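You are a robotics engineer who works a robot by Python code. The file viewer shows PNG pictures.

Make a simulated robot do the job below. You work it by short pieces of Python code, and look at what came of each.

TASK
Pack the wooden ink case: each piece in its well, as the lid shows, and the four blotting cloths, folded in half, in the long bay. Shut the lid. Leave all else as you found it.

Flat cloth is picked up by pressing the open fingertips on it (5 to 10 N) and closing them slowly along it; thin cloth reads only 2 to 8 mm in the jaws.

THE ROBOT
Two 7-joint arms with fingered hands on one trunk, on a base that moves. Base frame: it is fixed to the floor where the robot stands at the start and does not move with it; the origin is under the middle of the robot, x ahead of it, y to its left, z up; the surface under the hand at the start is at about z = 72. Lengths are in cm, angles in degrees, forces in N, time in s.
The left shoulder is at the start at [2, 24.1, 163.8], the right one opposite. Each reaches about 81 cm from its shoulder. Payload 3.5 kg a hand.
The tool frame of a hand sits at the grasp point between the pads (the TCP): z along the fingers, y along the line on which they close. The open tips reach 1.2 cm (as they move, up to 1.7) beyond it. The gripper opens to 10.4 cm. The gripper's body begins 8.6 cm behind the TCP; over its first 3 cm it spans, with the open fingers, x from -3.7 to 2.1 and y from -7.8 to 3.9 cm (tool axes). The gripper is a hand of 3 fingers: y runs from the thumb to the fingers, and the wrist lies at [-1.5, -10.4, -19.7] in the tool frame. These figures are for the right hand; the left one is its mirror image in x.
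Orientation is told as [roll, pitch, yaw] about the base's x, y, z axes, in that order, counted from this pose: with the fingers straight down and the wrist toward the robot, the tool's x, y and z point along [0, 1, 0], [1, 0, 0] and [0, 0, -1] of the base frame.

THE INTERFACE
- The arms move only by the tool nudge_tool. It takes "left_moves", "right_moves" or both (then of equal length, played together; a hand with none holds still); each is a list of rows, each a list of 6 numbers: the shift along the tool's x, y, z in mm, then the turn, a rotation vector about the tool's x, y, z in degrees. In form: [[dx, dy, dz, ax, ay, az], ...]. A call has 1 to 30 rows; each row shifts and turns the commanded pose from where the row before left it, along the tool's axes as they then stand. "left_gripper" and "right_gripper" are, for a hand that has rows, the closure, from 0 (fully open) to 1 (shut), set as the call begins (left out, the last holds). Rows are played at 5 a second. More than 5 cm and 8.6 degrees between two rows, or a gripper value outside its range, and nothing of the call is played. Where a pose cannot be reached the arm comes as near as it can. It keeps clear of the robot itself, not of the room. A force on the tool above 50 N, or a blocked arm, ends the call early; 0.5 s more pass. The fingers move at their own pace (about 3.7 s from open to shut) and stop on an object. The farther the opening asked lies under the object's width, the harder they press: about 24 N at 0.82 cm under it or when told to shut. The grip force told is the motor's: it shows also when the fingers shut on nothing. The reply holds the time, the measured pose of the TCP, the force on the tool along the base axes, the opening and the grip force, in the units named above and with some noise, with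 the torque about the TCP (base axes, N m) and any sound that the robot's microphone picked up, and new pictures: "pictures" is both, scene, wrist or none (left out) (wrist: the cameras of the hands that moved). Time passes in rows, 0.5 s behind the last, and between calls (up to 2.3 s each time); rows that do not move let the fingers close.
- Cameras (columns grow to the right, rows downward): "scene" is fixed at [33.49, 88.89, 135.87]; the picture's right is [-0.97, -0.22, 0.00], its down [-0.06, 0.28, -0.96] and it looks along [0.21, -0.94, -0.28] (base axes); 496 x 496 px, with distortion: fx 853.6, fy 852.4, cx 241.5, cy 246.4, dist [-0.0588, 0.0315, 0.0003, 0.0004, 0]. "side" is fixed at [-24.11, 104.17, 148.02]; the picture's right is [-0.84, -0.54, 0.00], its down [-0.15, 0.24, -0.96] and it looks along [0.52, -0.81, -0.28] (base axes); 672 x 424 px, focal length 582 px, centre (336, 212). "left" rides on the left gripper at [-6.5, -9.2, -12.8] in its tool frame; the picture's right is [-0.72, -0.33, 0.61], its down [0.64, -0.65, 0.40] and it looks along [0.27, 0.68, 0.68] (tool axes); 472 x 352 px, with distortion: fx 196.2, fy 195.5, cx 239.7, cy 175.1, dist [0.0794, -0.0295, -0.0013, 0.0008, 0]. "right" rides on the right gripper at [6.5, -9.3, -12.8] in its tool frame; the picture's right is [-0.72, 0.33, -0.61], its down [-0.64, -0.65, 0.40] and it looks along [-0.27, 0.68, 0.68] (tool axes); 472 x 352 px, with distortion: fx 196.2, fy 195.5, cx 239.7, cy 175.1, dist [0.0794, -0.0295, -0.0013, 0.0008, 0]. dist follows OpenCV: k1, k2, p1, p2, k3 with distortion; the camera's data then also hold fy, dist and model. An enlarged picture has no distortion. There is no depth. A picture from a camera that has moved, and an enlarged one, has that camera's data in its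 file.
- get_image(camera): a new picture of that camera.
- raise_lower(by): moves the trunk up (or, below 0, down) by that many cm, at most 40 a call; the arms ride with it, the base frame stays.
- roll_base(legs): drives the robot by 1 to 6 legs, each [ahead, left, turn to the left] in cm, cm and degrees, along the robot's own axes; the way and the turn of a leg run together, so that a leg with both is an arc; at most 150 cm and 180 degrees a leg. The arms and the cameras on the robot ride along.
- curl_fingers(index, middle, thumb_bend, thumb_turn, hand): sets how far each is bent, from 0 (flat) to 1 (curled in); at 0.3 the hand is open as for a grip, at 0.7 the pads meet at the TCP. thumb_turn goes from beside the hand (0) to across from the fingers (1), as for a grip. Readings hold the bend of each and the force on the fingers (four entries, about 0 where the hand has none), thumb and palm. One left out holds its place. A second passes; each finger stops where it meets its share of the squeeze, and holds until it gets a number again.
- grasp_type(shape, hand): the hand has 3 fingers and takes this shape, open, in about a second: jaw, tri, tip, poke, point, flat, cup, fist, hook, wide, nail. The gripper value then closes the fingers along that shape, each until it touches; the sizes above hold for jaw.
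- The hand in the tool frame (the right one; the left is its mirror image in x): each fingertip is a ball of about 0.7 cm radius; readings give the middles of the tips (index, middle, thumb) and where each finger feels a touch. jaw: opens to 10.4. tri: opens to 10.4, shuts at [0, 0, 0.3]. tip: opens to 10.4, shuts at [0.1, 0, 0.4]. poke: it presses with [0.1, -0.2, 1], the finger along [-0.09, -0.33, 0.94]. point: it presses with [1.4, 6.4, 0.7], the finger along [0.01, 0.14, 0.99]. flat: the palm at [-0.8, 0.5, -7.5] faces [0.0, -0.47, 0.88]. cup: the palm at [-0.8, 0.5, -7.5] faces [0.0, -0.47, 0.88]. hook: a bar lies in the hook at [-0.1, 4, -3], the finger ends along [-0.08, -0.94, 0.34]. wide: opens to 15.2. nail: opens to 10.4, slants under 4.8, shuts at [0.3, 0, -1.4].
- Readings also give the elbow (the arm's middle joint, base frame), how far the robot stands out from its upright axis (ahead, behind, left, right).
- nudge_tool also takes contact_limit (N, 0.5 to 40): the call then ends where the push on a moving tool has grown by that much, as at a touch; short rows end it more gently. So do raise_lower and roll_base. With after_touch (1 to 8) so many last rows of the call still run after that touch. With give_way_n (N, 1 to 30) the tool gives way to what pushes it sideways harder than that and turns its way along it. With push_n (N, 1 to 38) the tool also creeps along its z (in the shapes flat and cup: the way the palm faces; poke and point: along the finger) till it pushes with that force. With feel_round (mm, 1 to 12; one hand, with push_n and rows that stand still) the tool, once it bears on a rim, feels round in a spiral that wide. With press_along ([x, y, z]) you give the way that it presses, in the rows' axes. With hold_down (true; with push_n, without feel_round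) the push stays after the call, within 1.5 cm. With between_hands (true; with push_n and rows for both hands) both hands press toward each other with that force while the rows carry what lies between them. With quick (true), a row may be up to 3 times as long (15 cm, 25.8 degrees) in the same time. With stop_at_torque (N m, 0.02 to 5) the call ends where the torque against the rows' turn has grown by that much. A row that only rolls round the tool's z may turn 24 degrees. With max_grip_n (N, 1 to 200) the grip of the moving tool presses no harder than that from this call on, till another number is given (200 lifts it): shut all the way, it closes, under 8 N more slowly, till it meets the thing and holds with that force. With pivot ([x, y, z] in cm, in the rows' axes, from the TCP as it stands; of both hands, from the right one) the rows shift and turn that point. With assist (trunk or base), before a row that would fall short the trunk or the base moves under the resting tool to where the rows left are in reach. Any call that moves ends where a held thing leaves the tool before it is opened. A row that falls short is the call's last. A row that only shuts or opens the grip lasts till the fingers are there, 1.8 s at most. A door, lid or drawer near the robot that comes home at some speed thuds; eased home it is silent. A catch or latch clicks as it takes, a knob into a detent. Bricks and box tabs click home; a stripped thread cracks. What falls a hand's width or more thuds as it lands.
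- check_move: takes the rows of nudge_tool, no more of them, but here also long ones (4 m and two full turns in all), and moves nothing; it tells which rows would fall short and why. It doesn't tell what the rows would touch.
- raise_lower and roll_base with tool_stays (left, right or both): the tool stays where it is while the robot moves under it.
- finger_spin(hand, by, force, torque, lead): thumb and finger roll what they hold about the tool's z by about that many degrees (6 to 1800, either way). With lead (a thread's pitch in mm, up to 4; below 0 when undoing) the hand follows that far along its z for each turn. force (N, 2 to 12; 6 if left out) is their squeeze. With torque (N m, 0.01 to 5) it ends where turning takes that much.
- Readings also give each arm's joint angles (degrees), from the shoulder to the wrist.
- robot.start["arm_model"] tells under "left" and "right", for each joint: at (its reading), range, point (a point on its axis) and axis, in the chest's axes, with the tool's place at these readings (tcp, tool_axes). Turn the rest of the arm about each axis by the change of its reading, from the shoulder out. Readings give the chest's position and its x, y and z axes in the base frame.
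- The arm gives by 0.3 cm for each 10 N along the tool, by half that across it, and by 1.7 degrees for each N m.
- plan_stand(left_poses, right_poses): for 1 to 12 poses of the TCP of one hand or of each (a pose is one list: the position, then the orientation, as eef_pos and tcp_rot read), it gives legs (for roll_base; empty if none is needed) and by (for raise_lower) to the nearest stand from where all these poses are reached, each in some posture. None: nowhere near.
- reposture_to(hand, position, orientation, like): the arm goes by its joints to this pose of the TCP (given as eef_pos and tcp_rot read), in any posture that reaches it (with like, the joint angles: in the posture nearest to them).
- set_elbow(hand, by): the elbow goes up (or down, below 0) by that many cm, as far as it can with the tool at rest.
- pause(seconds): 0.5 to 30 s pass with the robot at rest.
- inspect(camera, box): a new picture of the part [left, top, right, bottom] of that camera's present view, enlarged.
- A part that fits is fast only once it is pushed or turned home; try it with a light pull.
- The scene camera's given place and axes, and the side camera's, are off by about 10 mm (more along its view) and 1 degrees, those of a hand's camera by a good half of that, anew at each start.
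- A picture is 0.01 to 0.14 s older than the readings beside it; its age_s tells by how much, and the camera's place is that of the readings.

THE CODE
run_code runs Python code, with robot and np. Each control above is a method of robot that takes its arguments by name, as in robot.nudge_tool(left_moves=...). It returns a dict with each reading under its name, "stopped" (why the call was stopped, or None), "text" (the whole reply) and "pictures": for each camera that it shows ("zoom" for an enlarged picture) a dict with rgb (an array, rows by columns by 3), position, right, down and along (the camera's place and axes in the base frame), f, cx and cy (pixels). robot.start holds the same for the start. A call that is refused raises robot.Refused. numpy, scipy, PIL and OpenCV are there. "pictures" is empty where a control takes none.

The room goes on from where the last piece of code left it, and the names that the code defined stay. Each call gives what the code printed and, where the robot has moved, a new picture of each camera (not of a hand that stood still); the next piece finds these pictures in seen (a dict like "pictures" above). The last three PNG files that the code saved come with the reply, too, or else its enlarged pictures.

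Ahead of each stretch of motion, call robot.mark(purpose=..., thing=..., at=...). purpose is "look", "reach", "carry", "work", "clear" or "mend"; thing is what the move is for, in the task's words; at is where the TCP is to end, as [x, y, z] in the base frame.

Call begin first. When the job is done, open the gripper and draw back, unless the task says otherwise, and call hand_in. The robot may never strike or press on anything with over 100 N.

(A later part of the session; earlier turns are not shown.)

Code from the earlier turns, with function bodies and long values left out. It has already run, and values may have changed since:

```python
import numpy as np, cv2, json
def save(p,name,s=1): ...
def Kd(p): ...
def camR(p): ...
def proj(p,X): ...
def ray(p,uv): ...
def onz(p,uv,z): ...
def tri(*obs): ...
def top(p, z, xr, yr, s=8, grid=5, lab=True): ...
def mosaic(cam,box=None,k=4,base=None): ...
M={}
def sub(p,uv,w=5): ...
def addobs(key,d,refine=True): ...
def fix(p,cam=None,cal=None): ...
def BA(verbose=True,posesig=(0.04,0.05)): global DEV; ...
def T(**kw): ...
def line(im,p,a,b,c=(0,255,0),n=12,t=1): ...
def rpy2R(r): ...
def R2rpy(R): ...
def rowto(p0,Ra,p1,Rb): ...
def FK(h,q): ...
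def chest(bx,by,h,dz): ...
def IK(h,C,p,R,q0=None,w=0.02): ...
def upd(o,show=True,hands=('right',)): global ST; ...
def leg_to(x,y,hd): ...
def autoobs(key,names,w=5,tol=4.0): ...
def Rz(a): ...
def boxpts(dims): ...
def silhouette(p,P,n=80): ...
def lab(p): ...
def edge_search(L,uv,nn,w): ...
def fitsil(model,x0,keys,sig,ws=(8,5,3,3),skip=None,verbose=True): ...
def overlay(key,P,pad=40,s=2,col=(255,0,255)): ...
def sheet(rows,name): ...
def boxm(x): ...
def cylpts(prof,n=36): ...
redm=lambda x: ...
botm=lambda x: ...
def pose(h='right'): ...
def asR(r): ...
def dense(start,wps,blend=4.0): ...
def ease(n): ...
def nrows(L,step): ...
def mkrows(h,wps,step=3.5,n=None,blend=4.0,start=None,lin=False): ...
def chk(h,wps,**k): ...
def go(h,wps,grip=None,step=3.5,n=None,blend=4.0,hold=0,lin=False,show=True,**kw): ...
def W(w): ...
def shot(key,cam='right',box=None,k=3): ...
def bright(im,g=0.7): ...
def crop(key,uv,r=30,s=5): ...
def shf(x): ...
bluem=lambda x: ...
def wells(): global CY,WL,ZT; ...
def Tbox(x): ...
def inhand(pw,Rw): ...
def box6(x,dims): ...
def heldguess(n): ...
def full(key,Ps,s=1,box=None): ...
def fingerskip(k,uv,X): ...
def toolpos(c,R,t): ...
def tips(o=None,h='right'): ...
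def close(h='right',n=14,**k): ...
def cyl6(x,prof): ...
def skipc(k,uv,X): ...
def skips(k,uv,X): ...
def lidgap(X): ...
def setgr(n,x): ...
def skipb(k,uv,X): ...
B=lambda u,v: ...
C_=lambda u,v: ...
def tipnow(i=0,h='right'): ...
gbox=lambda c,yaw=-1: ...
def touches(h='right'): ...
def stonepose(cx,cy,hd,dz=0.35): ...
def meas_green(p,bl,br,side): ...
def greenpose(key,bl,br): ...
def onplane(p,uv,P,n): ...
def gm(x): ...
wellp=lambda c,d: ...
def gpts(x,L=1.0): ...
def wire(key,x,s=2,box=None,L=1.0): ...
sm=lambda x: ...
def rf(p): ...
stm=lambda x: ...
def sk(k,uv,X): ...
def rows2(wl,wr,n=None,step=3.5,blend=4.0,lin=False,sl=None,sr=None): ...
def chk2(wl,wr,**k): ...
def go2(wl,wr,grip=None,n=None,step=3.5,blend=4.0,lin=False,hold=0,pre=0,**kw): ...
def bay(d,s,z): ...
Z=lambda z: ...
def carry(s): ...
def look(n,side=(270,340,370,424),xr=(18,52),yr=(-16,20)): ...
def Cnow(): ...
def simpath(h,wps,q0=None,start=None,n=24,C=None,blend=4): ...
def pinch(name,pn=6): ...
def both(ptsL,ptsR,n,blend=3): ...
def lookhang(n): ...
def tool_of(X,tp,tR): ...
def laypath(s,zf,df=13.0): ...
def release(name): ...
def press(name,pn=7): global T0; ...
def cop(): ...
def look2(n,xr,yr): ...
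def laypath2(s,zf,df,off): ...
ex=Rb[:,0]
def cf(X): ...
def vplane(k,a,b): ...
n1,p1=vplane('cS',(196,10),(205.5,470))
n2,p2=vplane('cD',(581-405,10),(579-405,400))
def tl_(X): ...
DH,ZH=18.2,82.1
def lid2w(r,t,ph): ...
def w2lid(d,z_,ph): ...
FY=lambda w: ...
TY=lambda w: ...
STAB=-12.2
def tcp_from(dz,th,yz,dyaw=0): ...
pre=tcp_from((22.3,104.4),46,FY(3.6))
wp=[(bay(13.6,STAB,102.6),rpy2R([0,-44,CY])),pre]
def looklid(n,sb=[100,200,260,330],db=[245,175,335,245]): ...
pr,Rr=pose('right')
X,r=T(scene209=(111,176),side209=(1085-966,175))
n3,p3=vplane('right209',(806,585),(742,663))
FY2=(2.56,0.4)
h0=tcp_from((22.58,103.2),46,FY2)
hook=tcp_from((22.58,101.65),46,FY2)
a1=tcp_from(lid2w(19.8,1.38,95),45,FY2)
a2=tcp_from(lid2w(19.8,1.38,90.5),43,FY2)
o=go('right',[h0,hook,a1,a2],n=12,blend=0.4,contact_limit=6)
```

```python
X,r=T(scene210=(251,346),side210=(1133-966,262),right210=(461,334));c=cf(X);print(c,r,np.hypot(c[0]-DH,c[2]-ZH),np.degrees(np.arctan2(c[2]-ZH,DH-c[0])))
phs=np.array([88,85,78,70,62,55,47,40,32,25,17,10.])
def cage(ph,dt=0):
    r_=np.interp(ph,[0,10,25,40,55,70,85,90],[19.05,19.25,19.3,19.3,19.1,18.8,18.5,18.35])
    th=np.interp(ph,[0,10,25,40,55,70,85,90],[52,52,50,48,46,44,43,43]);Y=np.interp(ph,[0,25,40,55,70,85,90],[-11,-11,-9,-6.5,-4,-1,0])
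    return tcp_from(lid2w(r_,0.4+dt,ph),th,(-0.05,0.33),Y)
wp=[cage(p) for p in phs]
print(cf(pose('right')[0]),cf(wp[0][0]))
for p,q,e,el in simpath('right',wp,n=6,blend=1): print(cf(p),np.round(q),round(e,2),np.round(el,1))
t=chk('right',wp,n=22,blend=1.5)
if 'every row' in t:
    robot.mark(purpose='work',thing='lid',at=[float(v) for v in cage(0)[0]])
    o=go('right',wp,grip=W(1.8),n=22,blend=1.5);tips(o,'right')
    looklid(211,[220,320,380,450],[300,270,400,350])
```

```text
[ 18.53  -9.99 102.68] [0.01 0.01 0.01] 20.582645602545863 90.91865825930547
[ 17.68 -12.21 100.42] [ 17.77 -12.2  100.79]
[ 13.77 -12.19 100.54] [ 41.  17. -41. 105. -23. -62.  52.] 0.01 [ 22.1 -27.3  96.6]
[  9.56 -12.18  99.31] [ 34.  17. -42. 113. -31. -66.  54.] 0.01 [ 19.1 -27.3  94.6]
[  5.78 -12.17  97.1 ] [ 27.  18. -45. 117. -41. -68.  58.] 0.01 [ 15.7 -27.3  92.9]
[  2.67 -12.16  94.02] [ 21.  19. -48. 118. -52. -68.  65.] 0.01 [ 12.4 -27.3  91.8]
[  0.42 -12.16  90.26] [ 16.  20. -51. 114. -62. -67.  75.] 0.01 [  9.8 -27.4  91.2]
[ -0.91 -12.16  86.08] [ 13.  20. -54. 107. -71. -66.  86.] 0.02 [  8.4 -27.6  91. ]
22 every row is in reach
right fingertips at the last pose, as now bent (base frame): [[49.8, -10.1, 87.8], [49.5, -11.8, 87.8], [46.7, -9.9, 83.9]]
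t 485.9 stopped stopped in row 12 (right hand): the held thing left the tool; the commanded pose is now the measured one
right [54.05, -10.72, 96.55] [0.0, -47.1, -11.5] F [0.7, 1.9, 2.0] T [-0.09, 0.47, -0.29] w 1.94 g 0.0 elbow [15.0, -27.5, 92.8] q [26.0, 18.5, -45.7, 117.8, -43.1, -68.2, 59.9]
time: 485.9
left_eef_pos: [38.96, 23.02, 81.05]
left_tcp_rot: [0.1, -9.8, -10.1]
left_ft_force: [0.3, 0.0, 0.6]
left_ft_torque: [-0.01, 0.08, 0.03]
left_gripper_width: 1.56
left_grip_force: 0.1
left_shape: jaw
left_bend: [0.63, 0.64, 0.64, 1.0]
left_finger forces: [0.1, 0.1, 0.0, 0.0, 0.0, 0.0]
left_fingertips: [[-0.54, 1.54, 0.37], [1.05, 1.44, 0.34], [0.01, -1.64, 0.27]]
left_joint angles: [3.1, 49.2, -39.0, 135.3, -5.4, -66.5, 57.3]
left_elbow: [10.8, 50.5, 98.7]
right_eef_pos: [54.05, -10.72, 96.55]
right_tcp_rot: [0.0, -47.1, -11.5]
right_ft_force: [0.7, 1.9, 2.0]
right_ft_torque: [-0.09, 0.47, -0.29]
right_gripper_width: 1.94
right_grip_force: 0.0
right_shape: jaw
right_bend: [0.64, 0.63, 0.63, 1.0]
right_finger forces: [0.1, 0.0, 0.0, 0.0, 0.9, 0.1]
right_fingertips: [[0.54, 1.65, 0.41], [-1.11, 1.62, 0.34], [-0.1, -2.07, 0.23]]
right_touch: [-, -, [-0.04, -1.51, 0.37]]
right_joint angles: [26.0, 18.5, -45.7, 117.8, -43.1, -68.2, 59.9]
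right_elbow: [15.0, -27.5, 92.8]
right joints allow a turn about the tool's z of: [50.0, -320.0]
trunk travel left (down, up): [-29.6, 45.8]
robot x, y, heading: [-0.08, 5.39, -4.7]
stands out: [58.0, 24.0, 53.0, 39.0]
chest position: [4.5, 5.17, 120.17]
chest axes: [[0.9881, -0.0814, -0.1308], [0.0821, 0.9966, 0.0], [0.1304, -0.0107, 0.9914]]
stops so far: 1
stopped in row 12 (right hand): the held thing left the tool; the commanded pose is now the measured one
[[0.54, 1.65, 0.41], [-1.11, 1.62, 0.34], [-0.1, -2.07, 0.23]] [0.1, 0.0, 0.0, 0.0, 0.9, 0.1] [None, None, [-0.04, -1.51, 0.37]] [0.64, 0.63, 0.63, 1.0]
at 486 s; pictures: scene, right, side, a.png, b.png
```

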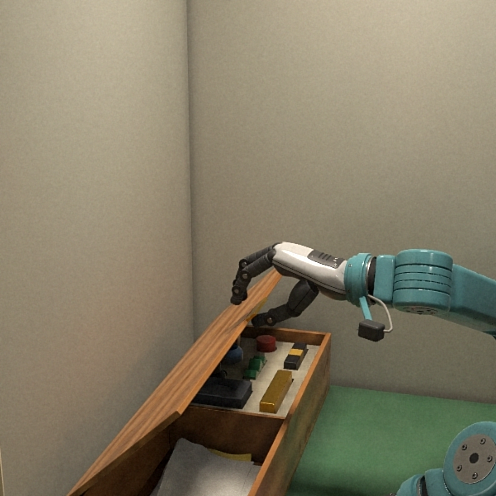

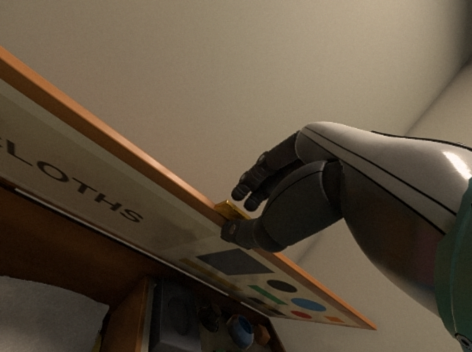

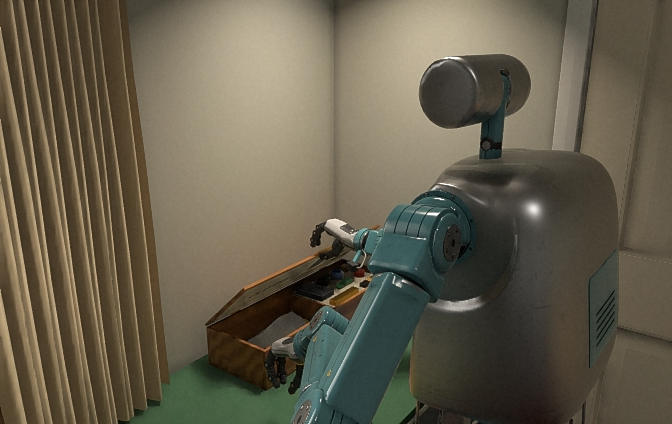

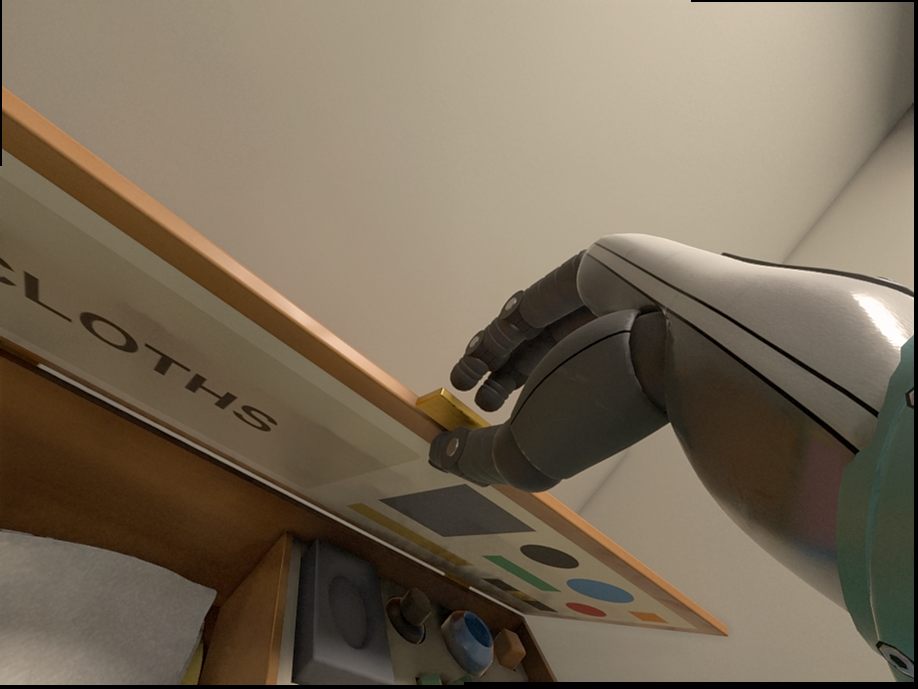

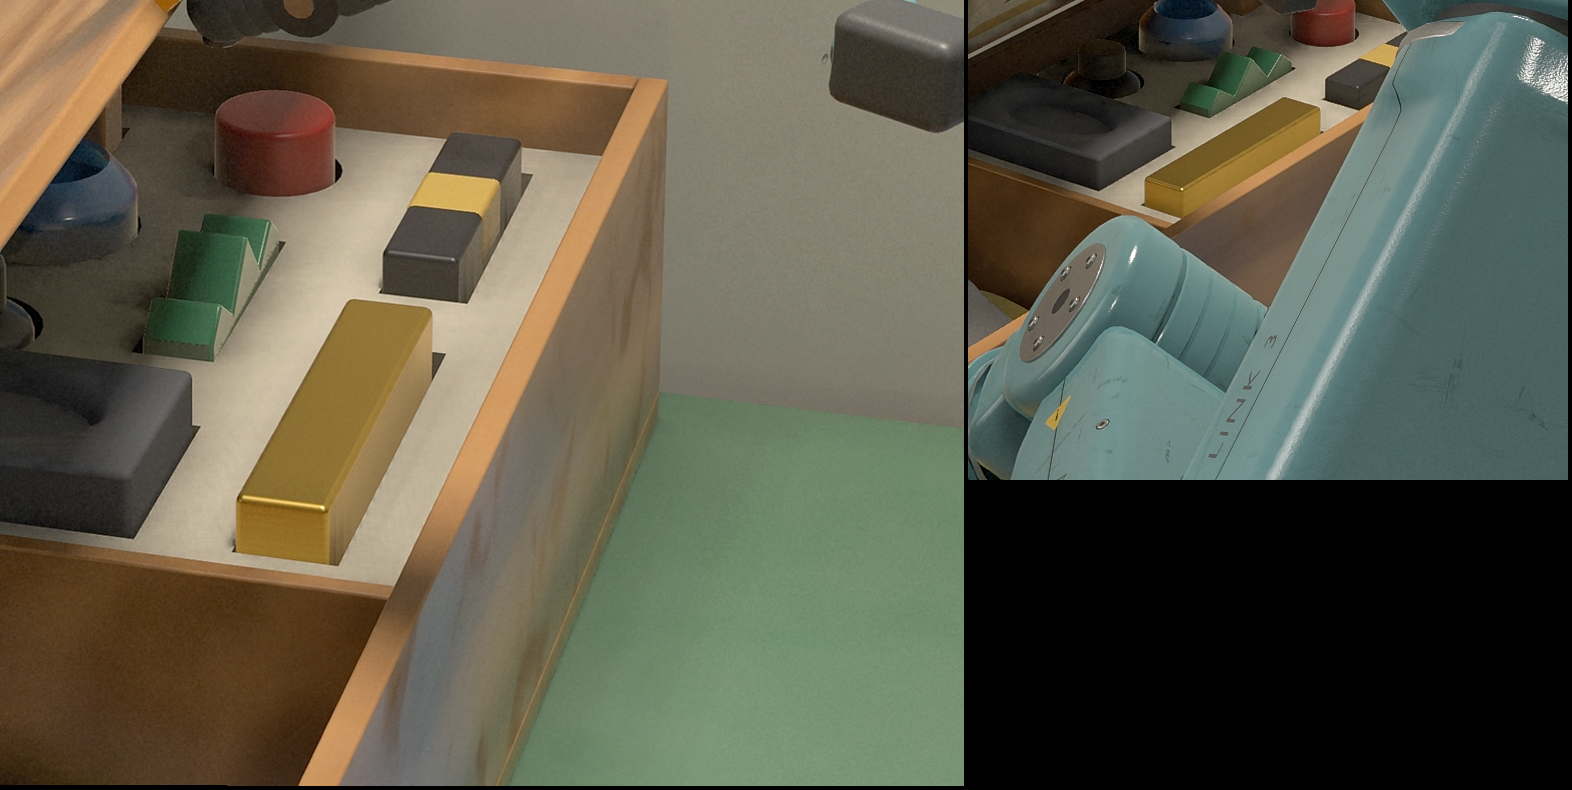

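```python
shot('t1s','scene',[205,270,295,350],6);shot('t1r','right',[190,175,270,255],6);shot('e1s','scene',[140,390,220,450],6);shot('e1d','side',[195,270,275,340],6);shot('l211','left',None,2)
sheet([[bright(M['t1s']['rgb']),bright(M['t1r']['rgb'])]],'a.png');sheet([[bright(M['e1s']['rgb']),bright(M['e1d']['rgb'])]],'b.png');sheet([[bright(M['l211']['rgb'])]],'c.png')
pr,Rr=pose('right');print('thumb',cf(pr+Rr@np.array([-0.1,-2.07,0.23])),'touch',cf(pr+Rr@np.array([-0.04,-1.51,0.37])))
for uv in[(668,81),(337,783),(500,450)]:print(cf(onz(fix(M['scene211']),uv,81.9)))
```

```text
thumb [  3.86 -12.13  94.88] touch [  4.35 -12.14  95.19]
[ -0.84 -40.79  81.9 ]
[-0.8  -3.33 81.9 ]
[ -0.94 -18.48  81.9 ]
at 486 s; pictures: a.png, b.png, c.png
```

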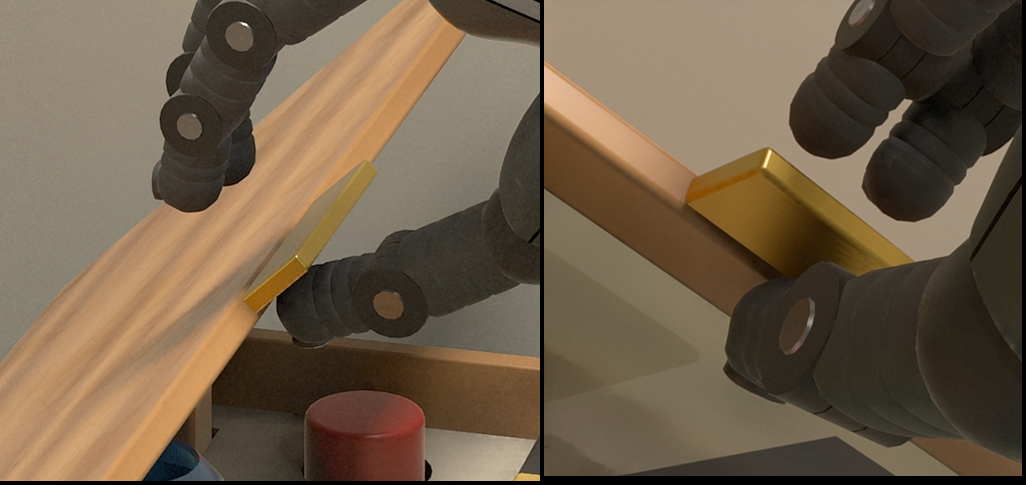

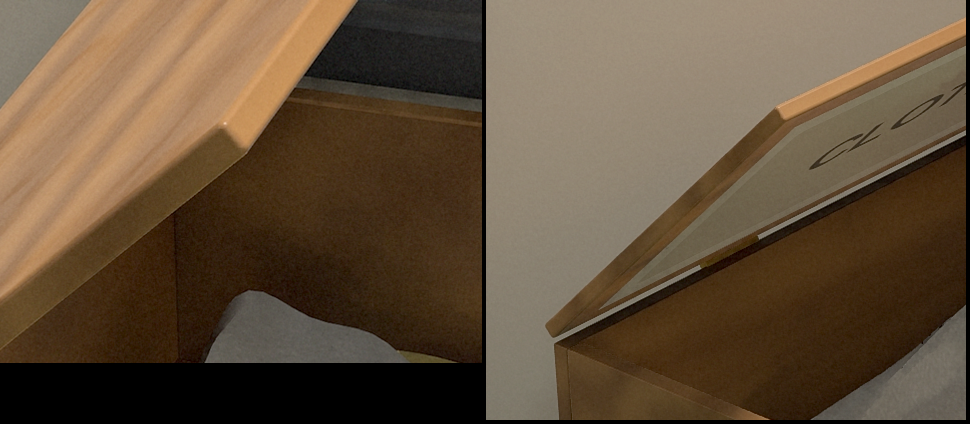

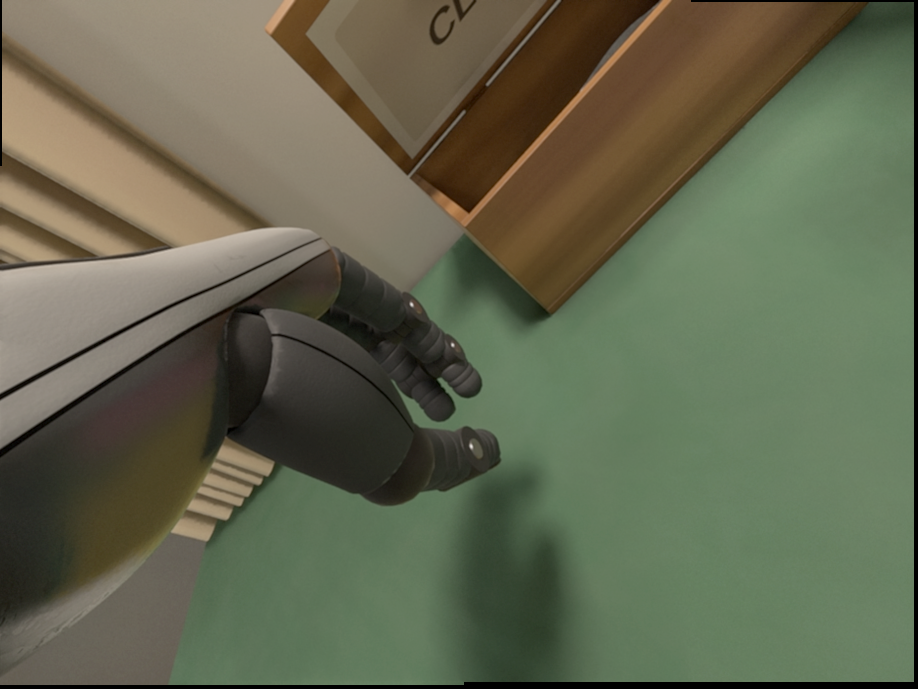

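```python
X,r=T(t1s=(306,268),t1r=(762-544,168));ti=cf(X);print('tab inner',ti,r)
X,r=T(t1s=(297,257),t1r=(767-544,151));print('tab outer',cf(X),r)
X,r=T(e1s=(246,151),e1d=(785-486,122));li=cf(X);print('lid inner',li,r)
X,r=T(e1s=(225,124),e1d=(778-486,109));print('lid outer',cf(X),r)
X,r=T(e1d=(553-486,335),l211=(409,173));print('lid heel',cf(X),r)
print('front rim',cf(onz(fix(M['l211']),(465,228),81.9)),'foot',cf(onz(fix(M['l211']),(550,316),72.05)),cf(onz(fix(M['l211']),(865,8),72.05)))
for nm,(d_,z_) in {'tab98':(21.36,102.41),'tab90':(18.53,102.68),'tab45':(ti[0],ti[2]),'lid98':(21.01,100.8),'lid45':(li[0],li[2])}.items():
    print(nm,[round(float(np.hypot(d_-a,z_-b)),2) for a,b in((18.2,82.1),(18.0,82.0),(18.0,82.2))])
```

```text
tab inner [  3.53 -10.03  96.48] [0.01 0.01]
tab outer [  3.73 -10.03  96.69] [0. 0.]
lid inner [ 4.55 14.84 95.24] [0.02 0.02]
lid outer [ 4.93 14.8  95.64] [0.03 0.03]
lid heel [18.42 14.6  82.16] [0.03 0.03]
front rim [-0.92 14.93 81.9 ] foot [-0.77 15.09 72.05] [ -0.98 -12.09  72.05]
tab98 [20.55, 20.68, 20.49]
tab90 [20.58, 20.69, 20.49]
tab45 [20.54, 20.47, 20.33]
lid98 [18.91, 19.04, 18.84]
lid45 [18.95, 18.87, 18.73]
at 486 s; pictures: none, as the robot has not moved
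```

```python
def thp(ph):
    r_=np.interp(ph,[-2,12,25,43],[20.07,20.07,19.85,19.25]);th=np.interp(ph,[0,10,25,43],[52,52,50,47.2]);Y=np.interp(ph,[0,25,43],[-11,-11,-8])
    return tcp_from(lid2w(r_,-0.45,ph),th,(-2.1,0.23),Y)
print(w2lid(3.86,94.88,43.3),cf(thp(43.3)[0]),cf(pose('right')[0]))
ps=[41.8,39,35.2,31,26.7,22.4,18.3,14.5,11.2,8.4,6.1,4.3,2.9,1.8,0.9,0.1,-0.7,-1.4,-1.9]
Ps=[pose('right')]+[thp(p) for p in ps]
rows=[[float(v) for v in rowto(*Ps[i],*Ps[i+1])] for i in range(len(ps))]
t=robot.check_move(right_moves=rows)['text'];print(t)
if 'every row' in t:
    robot.mark(purpose='work',thing='lid',at=[float(v) for v in Ps[-1][0]])
    o=robot.nudge_tool(right_moves=rows);upd(o,True,('right',));tips(o,'right');print([l for l in o['text'].split('\n') if 'sound' in l or 'stop' in l])
    shot('right212','right',None,2);shot('left212','left',None,2);shot('scene212','scene',[230,320,400,496],5);shot('side212','side',[195,270,375,400],4)
    sheet([[bright(M['left212']['rgb']),bright(M['right212']['rgb'])]],'a.png');sheet([[bright(M['scene212']['rgb']),bright(M['side212']['rgb'])]],'b.png')
```

```text
(np.float64(19.201019895216266), np.float64(-0.533699338119422)) [  5.13 -12.38  96.67] [  5.1  -12.21  96.55]
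every row is in reach
right fingertips at the last pose, as now bent (base frame): [[49.6, -10.3, 83.8], [49.2, -12.0, 83.8], [47.1, -10.4, 81.0]]
t 490.1 stopped None
right [48.12, -10.55, 82.77] [0.1, -51.9, -14.5] F [-0.4, 1.4, 1.2] T [-0.07, 0.42, -0.25] w 1.7 g 0.1 elbow [7.7, -26.9, 90.9] q [11.7, 19.0, -53.3, 100.0, -75.5, -63.2, 92.7]
[[0.54, 1.65, 0.41], [-1.11, 1.62, 0.34], [0.0, -1.66, 0.3]] [0.1, 0.0, 0.1, 0.1, 2.4, 0.0] [None, None, [0.15, -1.44, -0.29]] [0.64, 0.63, 0.64, 1.0]
['stops so far: 1']
at 490 s; pictures: scene, right, side, a.png, b.png
```

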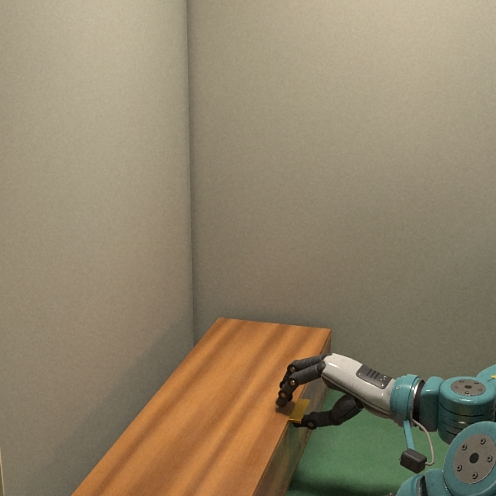

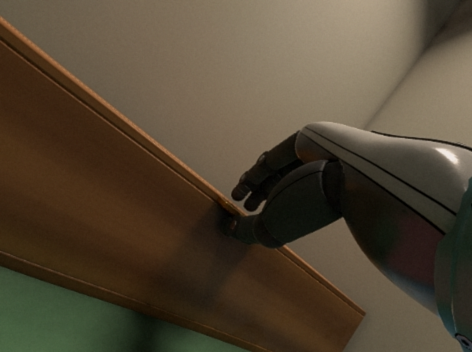

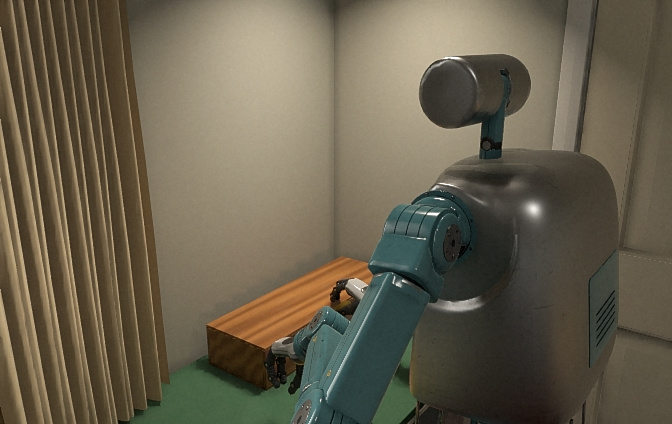

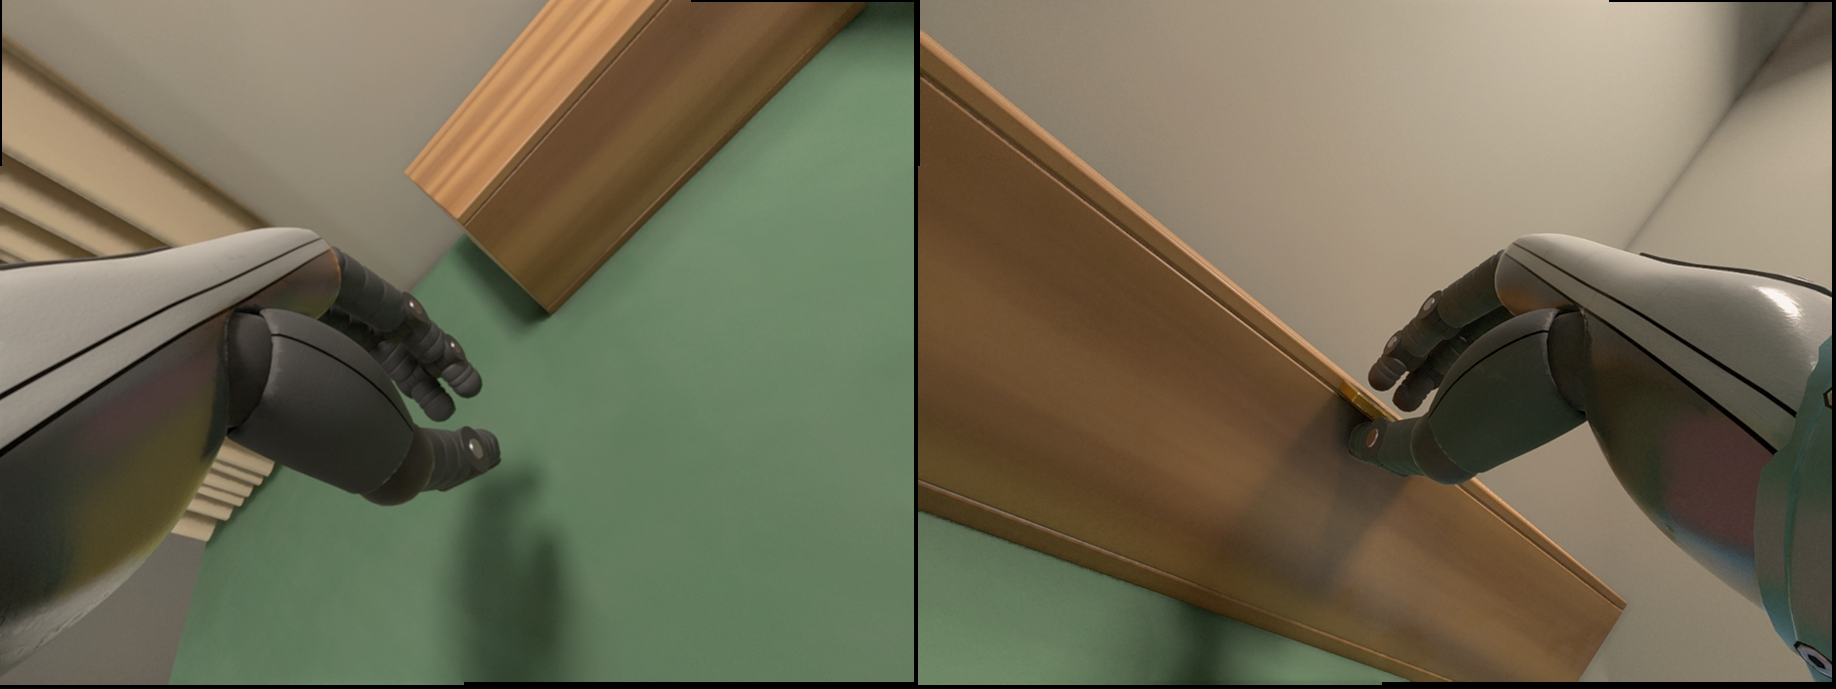

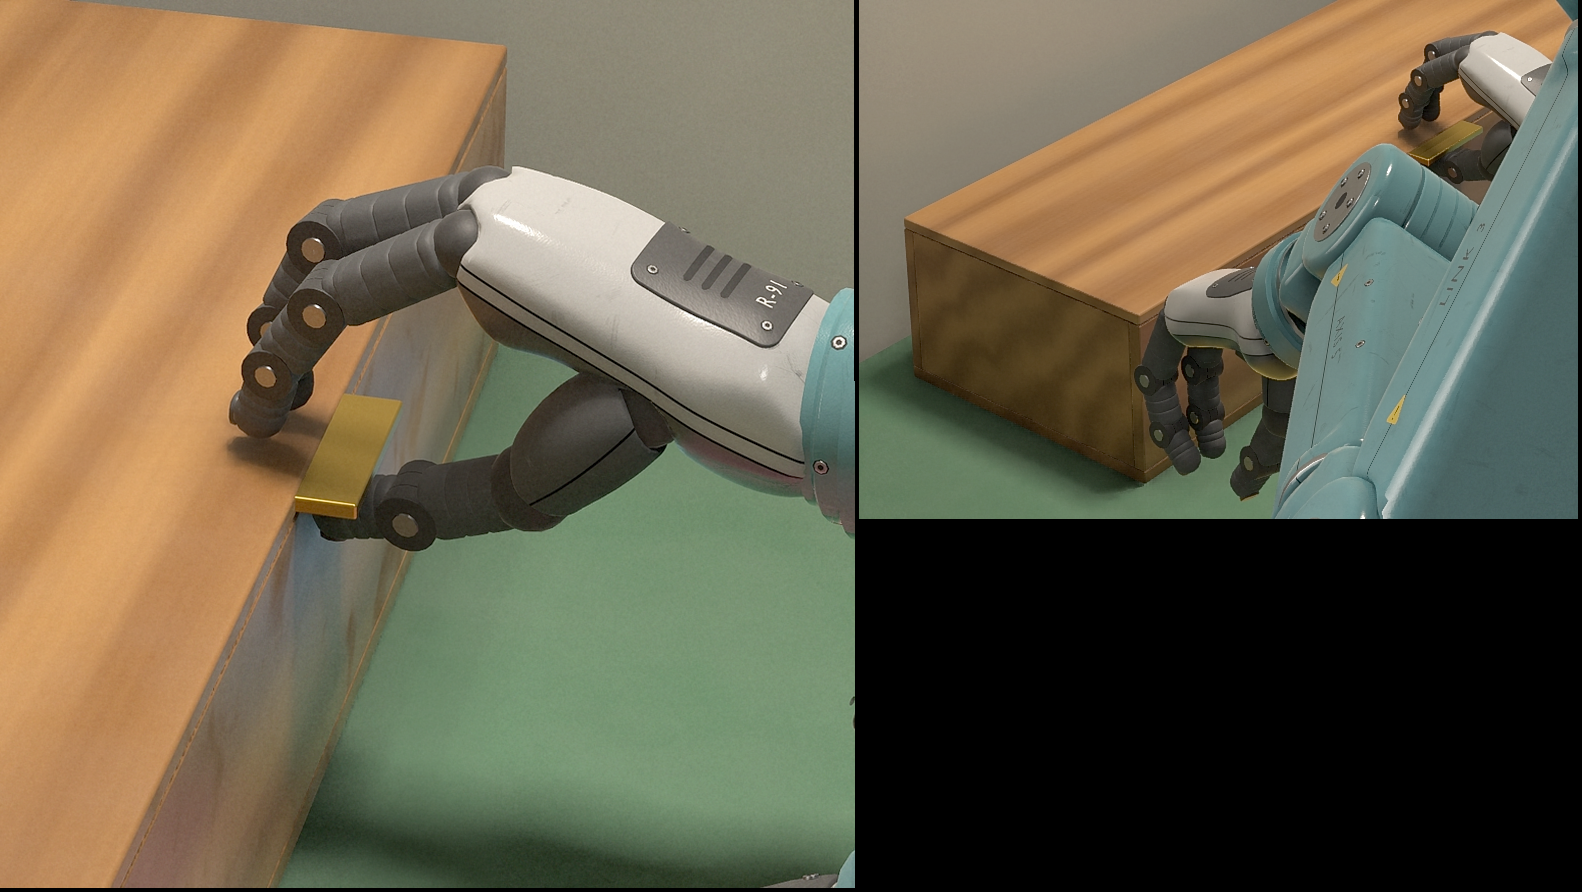

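```python
pr,Rr=pose('right');pl,Rl=pose('left')
wr=[(pr-4.0*ex-Z(0.2),Rr),(np.array([38.,-6.5,85.5]),rpy2R([0,-40,-14.5]))]
wl=[(np.array([37.5,24.5,81.]),Rl)]
for p,q,e,el in simpath('right',wr,n=5,blend=2): print(cf(p),np.round(q),round(e,2),np.round(el,1))
t=chk2(wl,wr,n=12,blend=2)
if 'every row' in t:
    robot.mark(purpose='clear',thing='lid',at=[float(v) for v in wr[-1][0]])
    o=go2(wl,wr,grip=0.0,n=12,blend=2);tips(o,'right');tips(o,'left');print([l for l in o['text'].split('\n') if 'sound' in l or 'stop' in l])
    shot('right213','right',None,2);shot('left213','left',None,2);shot('scene213','scene',[230,310,400,496],5);shot('side213','side',[195,295,295,400],6)
    sheet([[bright(M['left213']['rgb']),bright(M['right213']['rgb'])]],'a.png');sheet([[bright(M['scene213']['rgb']),bright(M['side213']['rgb'])]],'b.png')
```

```text
[ -3.18 -12.4   82.66] [  9.  20. -54. 103. -78. -65.  93.] 0.0 [  6.1 -27.4  90.8]
[ -5.37 -12.    82.93] [  6.  21. -55. 107. -78. -67.  91.] 0.0 [  4.6 -27.5  90.8]
[ -7.33 -11.06  83.72] [  4.  20. -56. 112. -74. -69.  84.] 0.01 [  3.5 -27.1  90.7]
[ -9.26 -10.03  84.61] [  2.  19. -57. 117. -71. -71.  78.] 0.01 [  2.5 -26.4  90.6]
[-11.18  -8.99  85.5 ] [  0.  18. -58. 122. -69. -74.  72.] 0.01 [  1.6 -25.5  90.5]
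12 every row is in reach
left fingertips at the last pose, as now bent (base frame): [[39.0, 23.5, 80.9], [39.2, 25.2, 80.8], [36.0, 24.7, 80.4]]
right fingertips at the last pose, as now bent (base frame): [[39.7, -6.3, 86.2], [39.2, -7.9, 86.2], [37.0, -6.2, 84.2]]
t 492.9 stopped None
left [37.53, 24.48, 80.96] [0.1, -9.8, -10.0] F [0.5, 0.2, 0.4] T [-0.01, 0.08, 0.02] w 9.66 g 0.0 elbow [9.6, 52.01, 100.3] q [-1.4, 53.0, -37.2, 137.2, -6.8, -64.1, 59.9]
right [38.05, -6.48, 85.5] [0.0, -39.9, -14.6] F [1.3, 1.1, 1.4] T [-0.07, 0.29, -0.15] w 9.86 g 0.2 elbow [1.5, -25.4, 90.5] q [-0.2, 17.2, -57.3, 121.6, -69.2, -73.5, 72.0]
[[0.59, 5.8, 0.39], [-1.13, 5.98, 0.4], [-0.02, -5.95, 0.19]] [0.0, 0.1, 0.1, 0.0, 0.0, 0.1] None [0.3, 0.3, 0.34, 0.97]
[[-0.52, 5.7, 0.24], [1.08, 5.84, 0.37], [0.01, -5.87, 0.25]] [0.1, 0.0, 0.0, 0.0, 0.0, 0.0] None [0.31, 0.3, 0.35, 0.98]
['stops so far: 1']
at 512 s; pictures: scene, right, left, side, a.png, b.png
```

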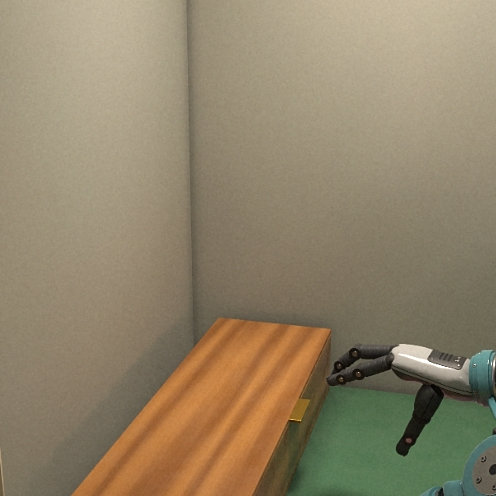

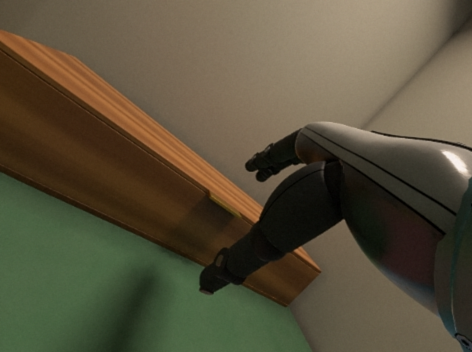

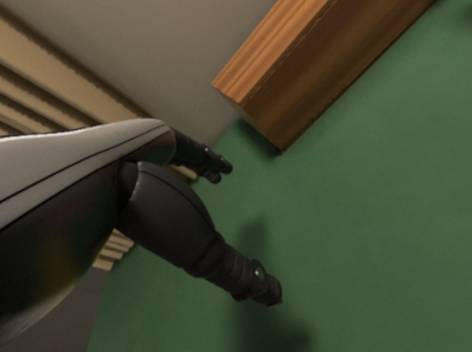

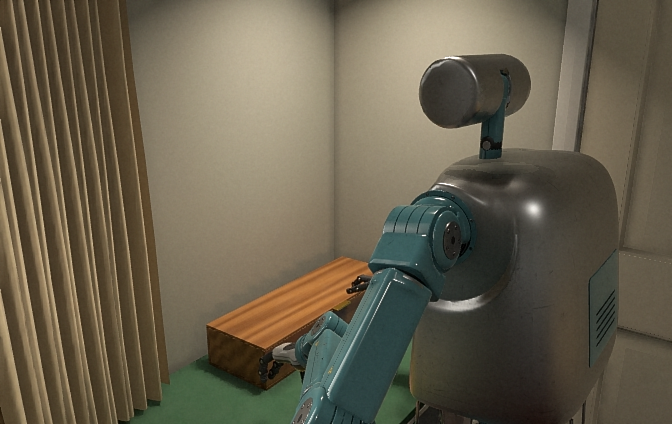

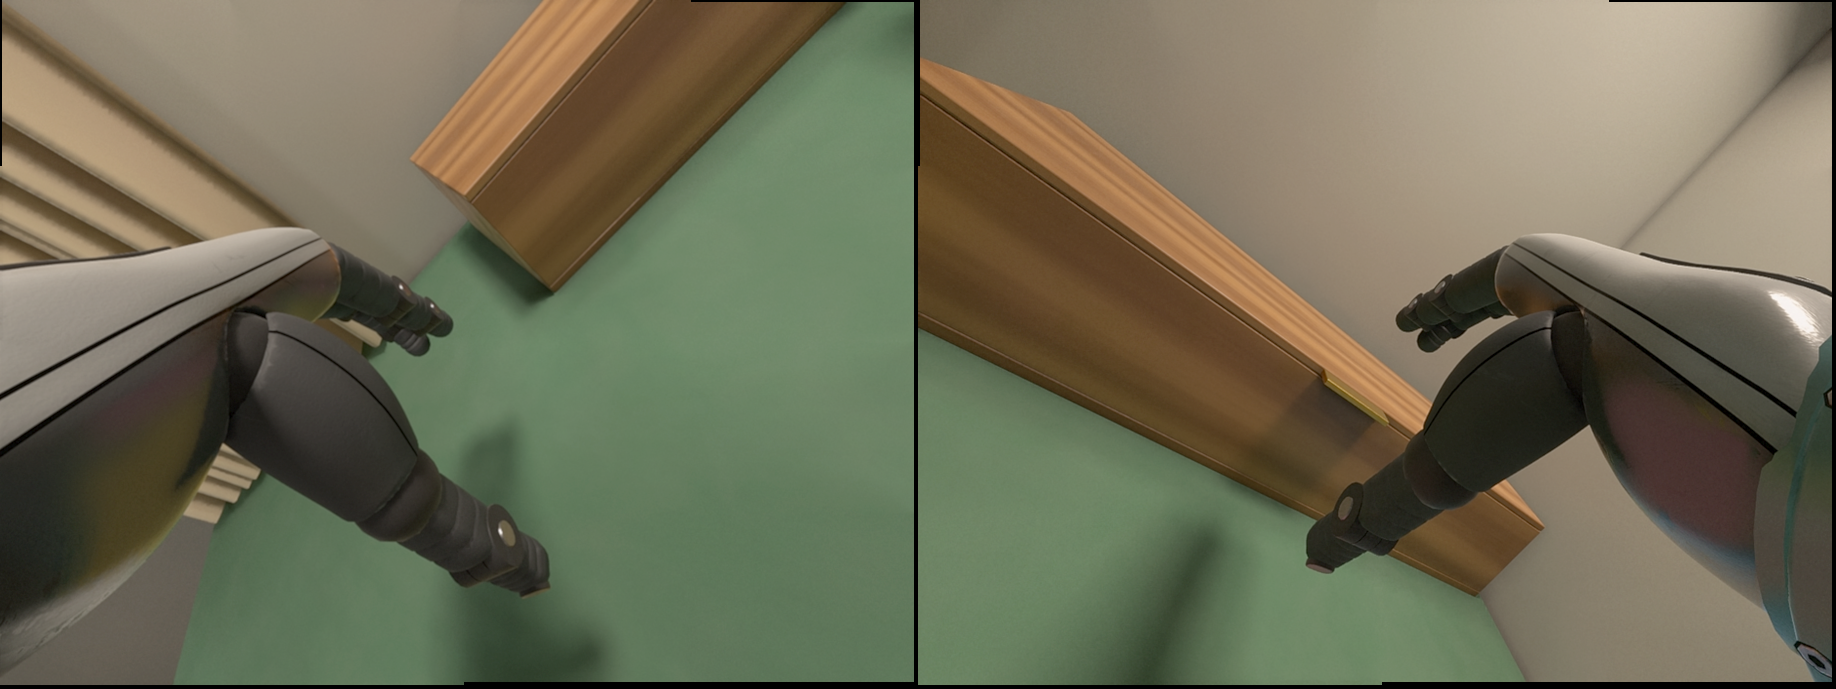

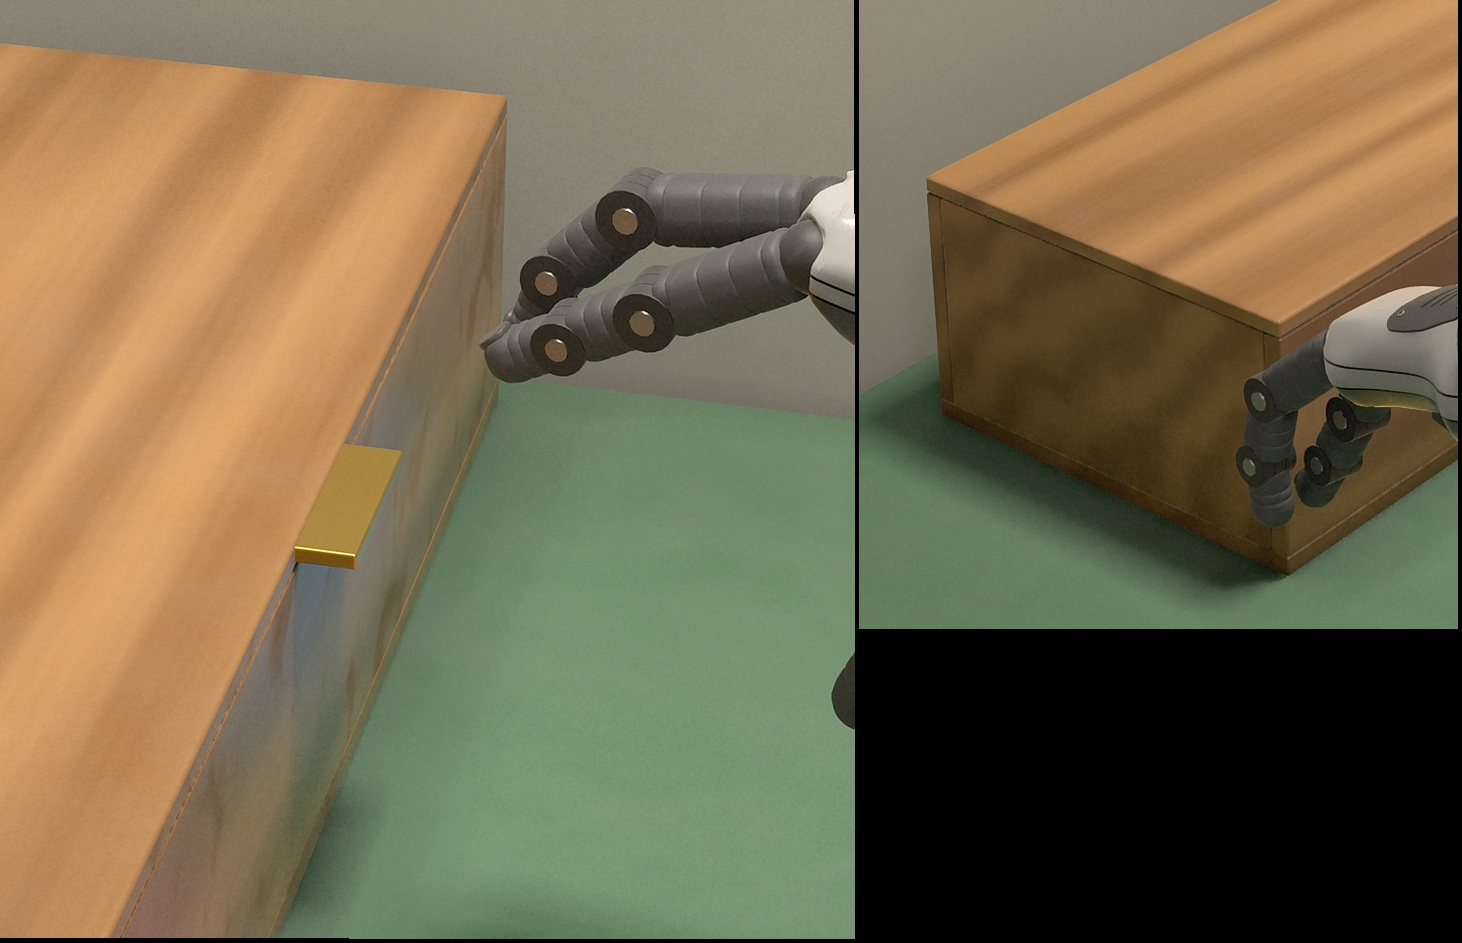

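```python
a=robot.start['pictures']['side']['rgb'];b=robot.get_image(camera='side')['pictures']['side']['rgb']
sheet([[bright(np.array(a)),bright(np.array(b))]],'a.png')
shot('seam','right',[150,150,330,280],5);sheet([[bright(M['seam']['rgb'])]],'b.png')
print('case near-left foot now',onz(fix(M['left213']),(555,292),72.05))
```

```text
case near-left foot now [49.86 16.66 72.05]
at 519 s; pictures: a.png, b.png
```

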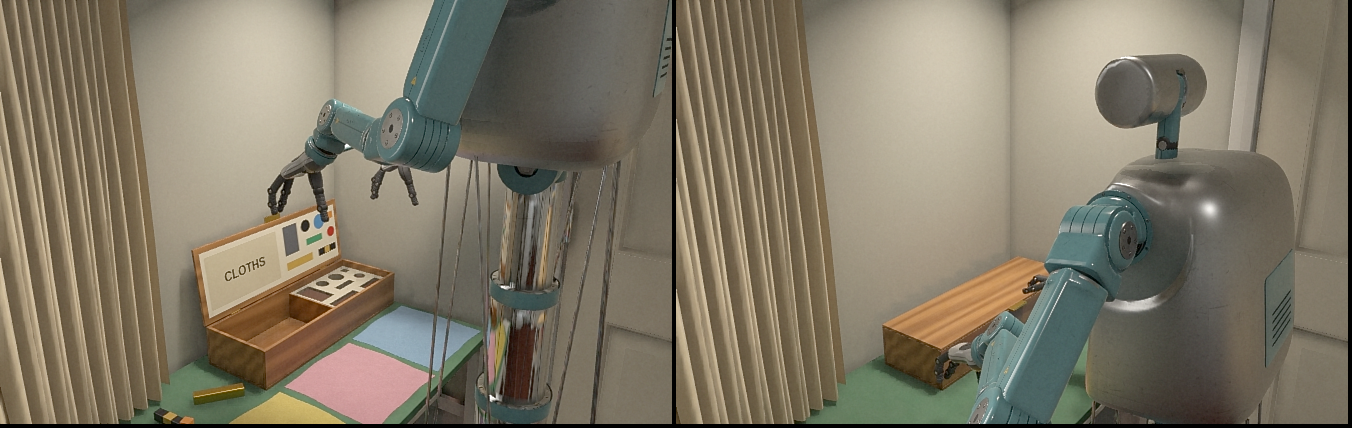

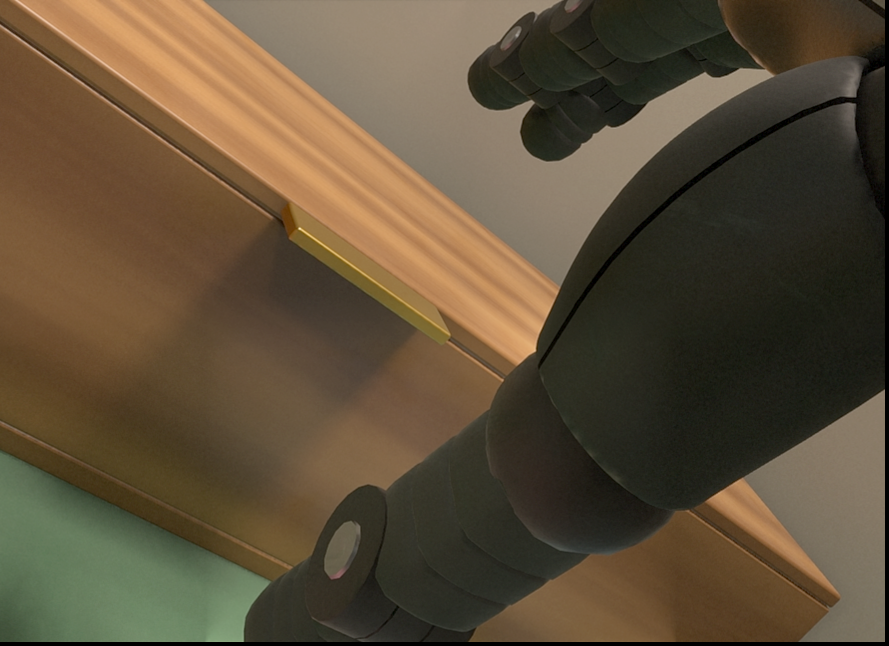

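Request:
hand_in()

```text
Handed in.
```

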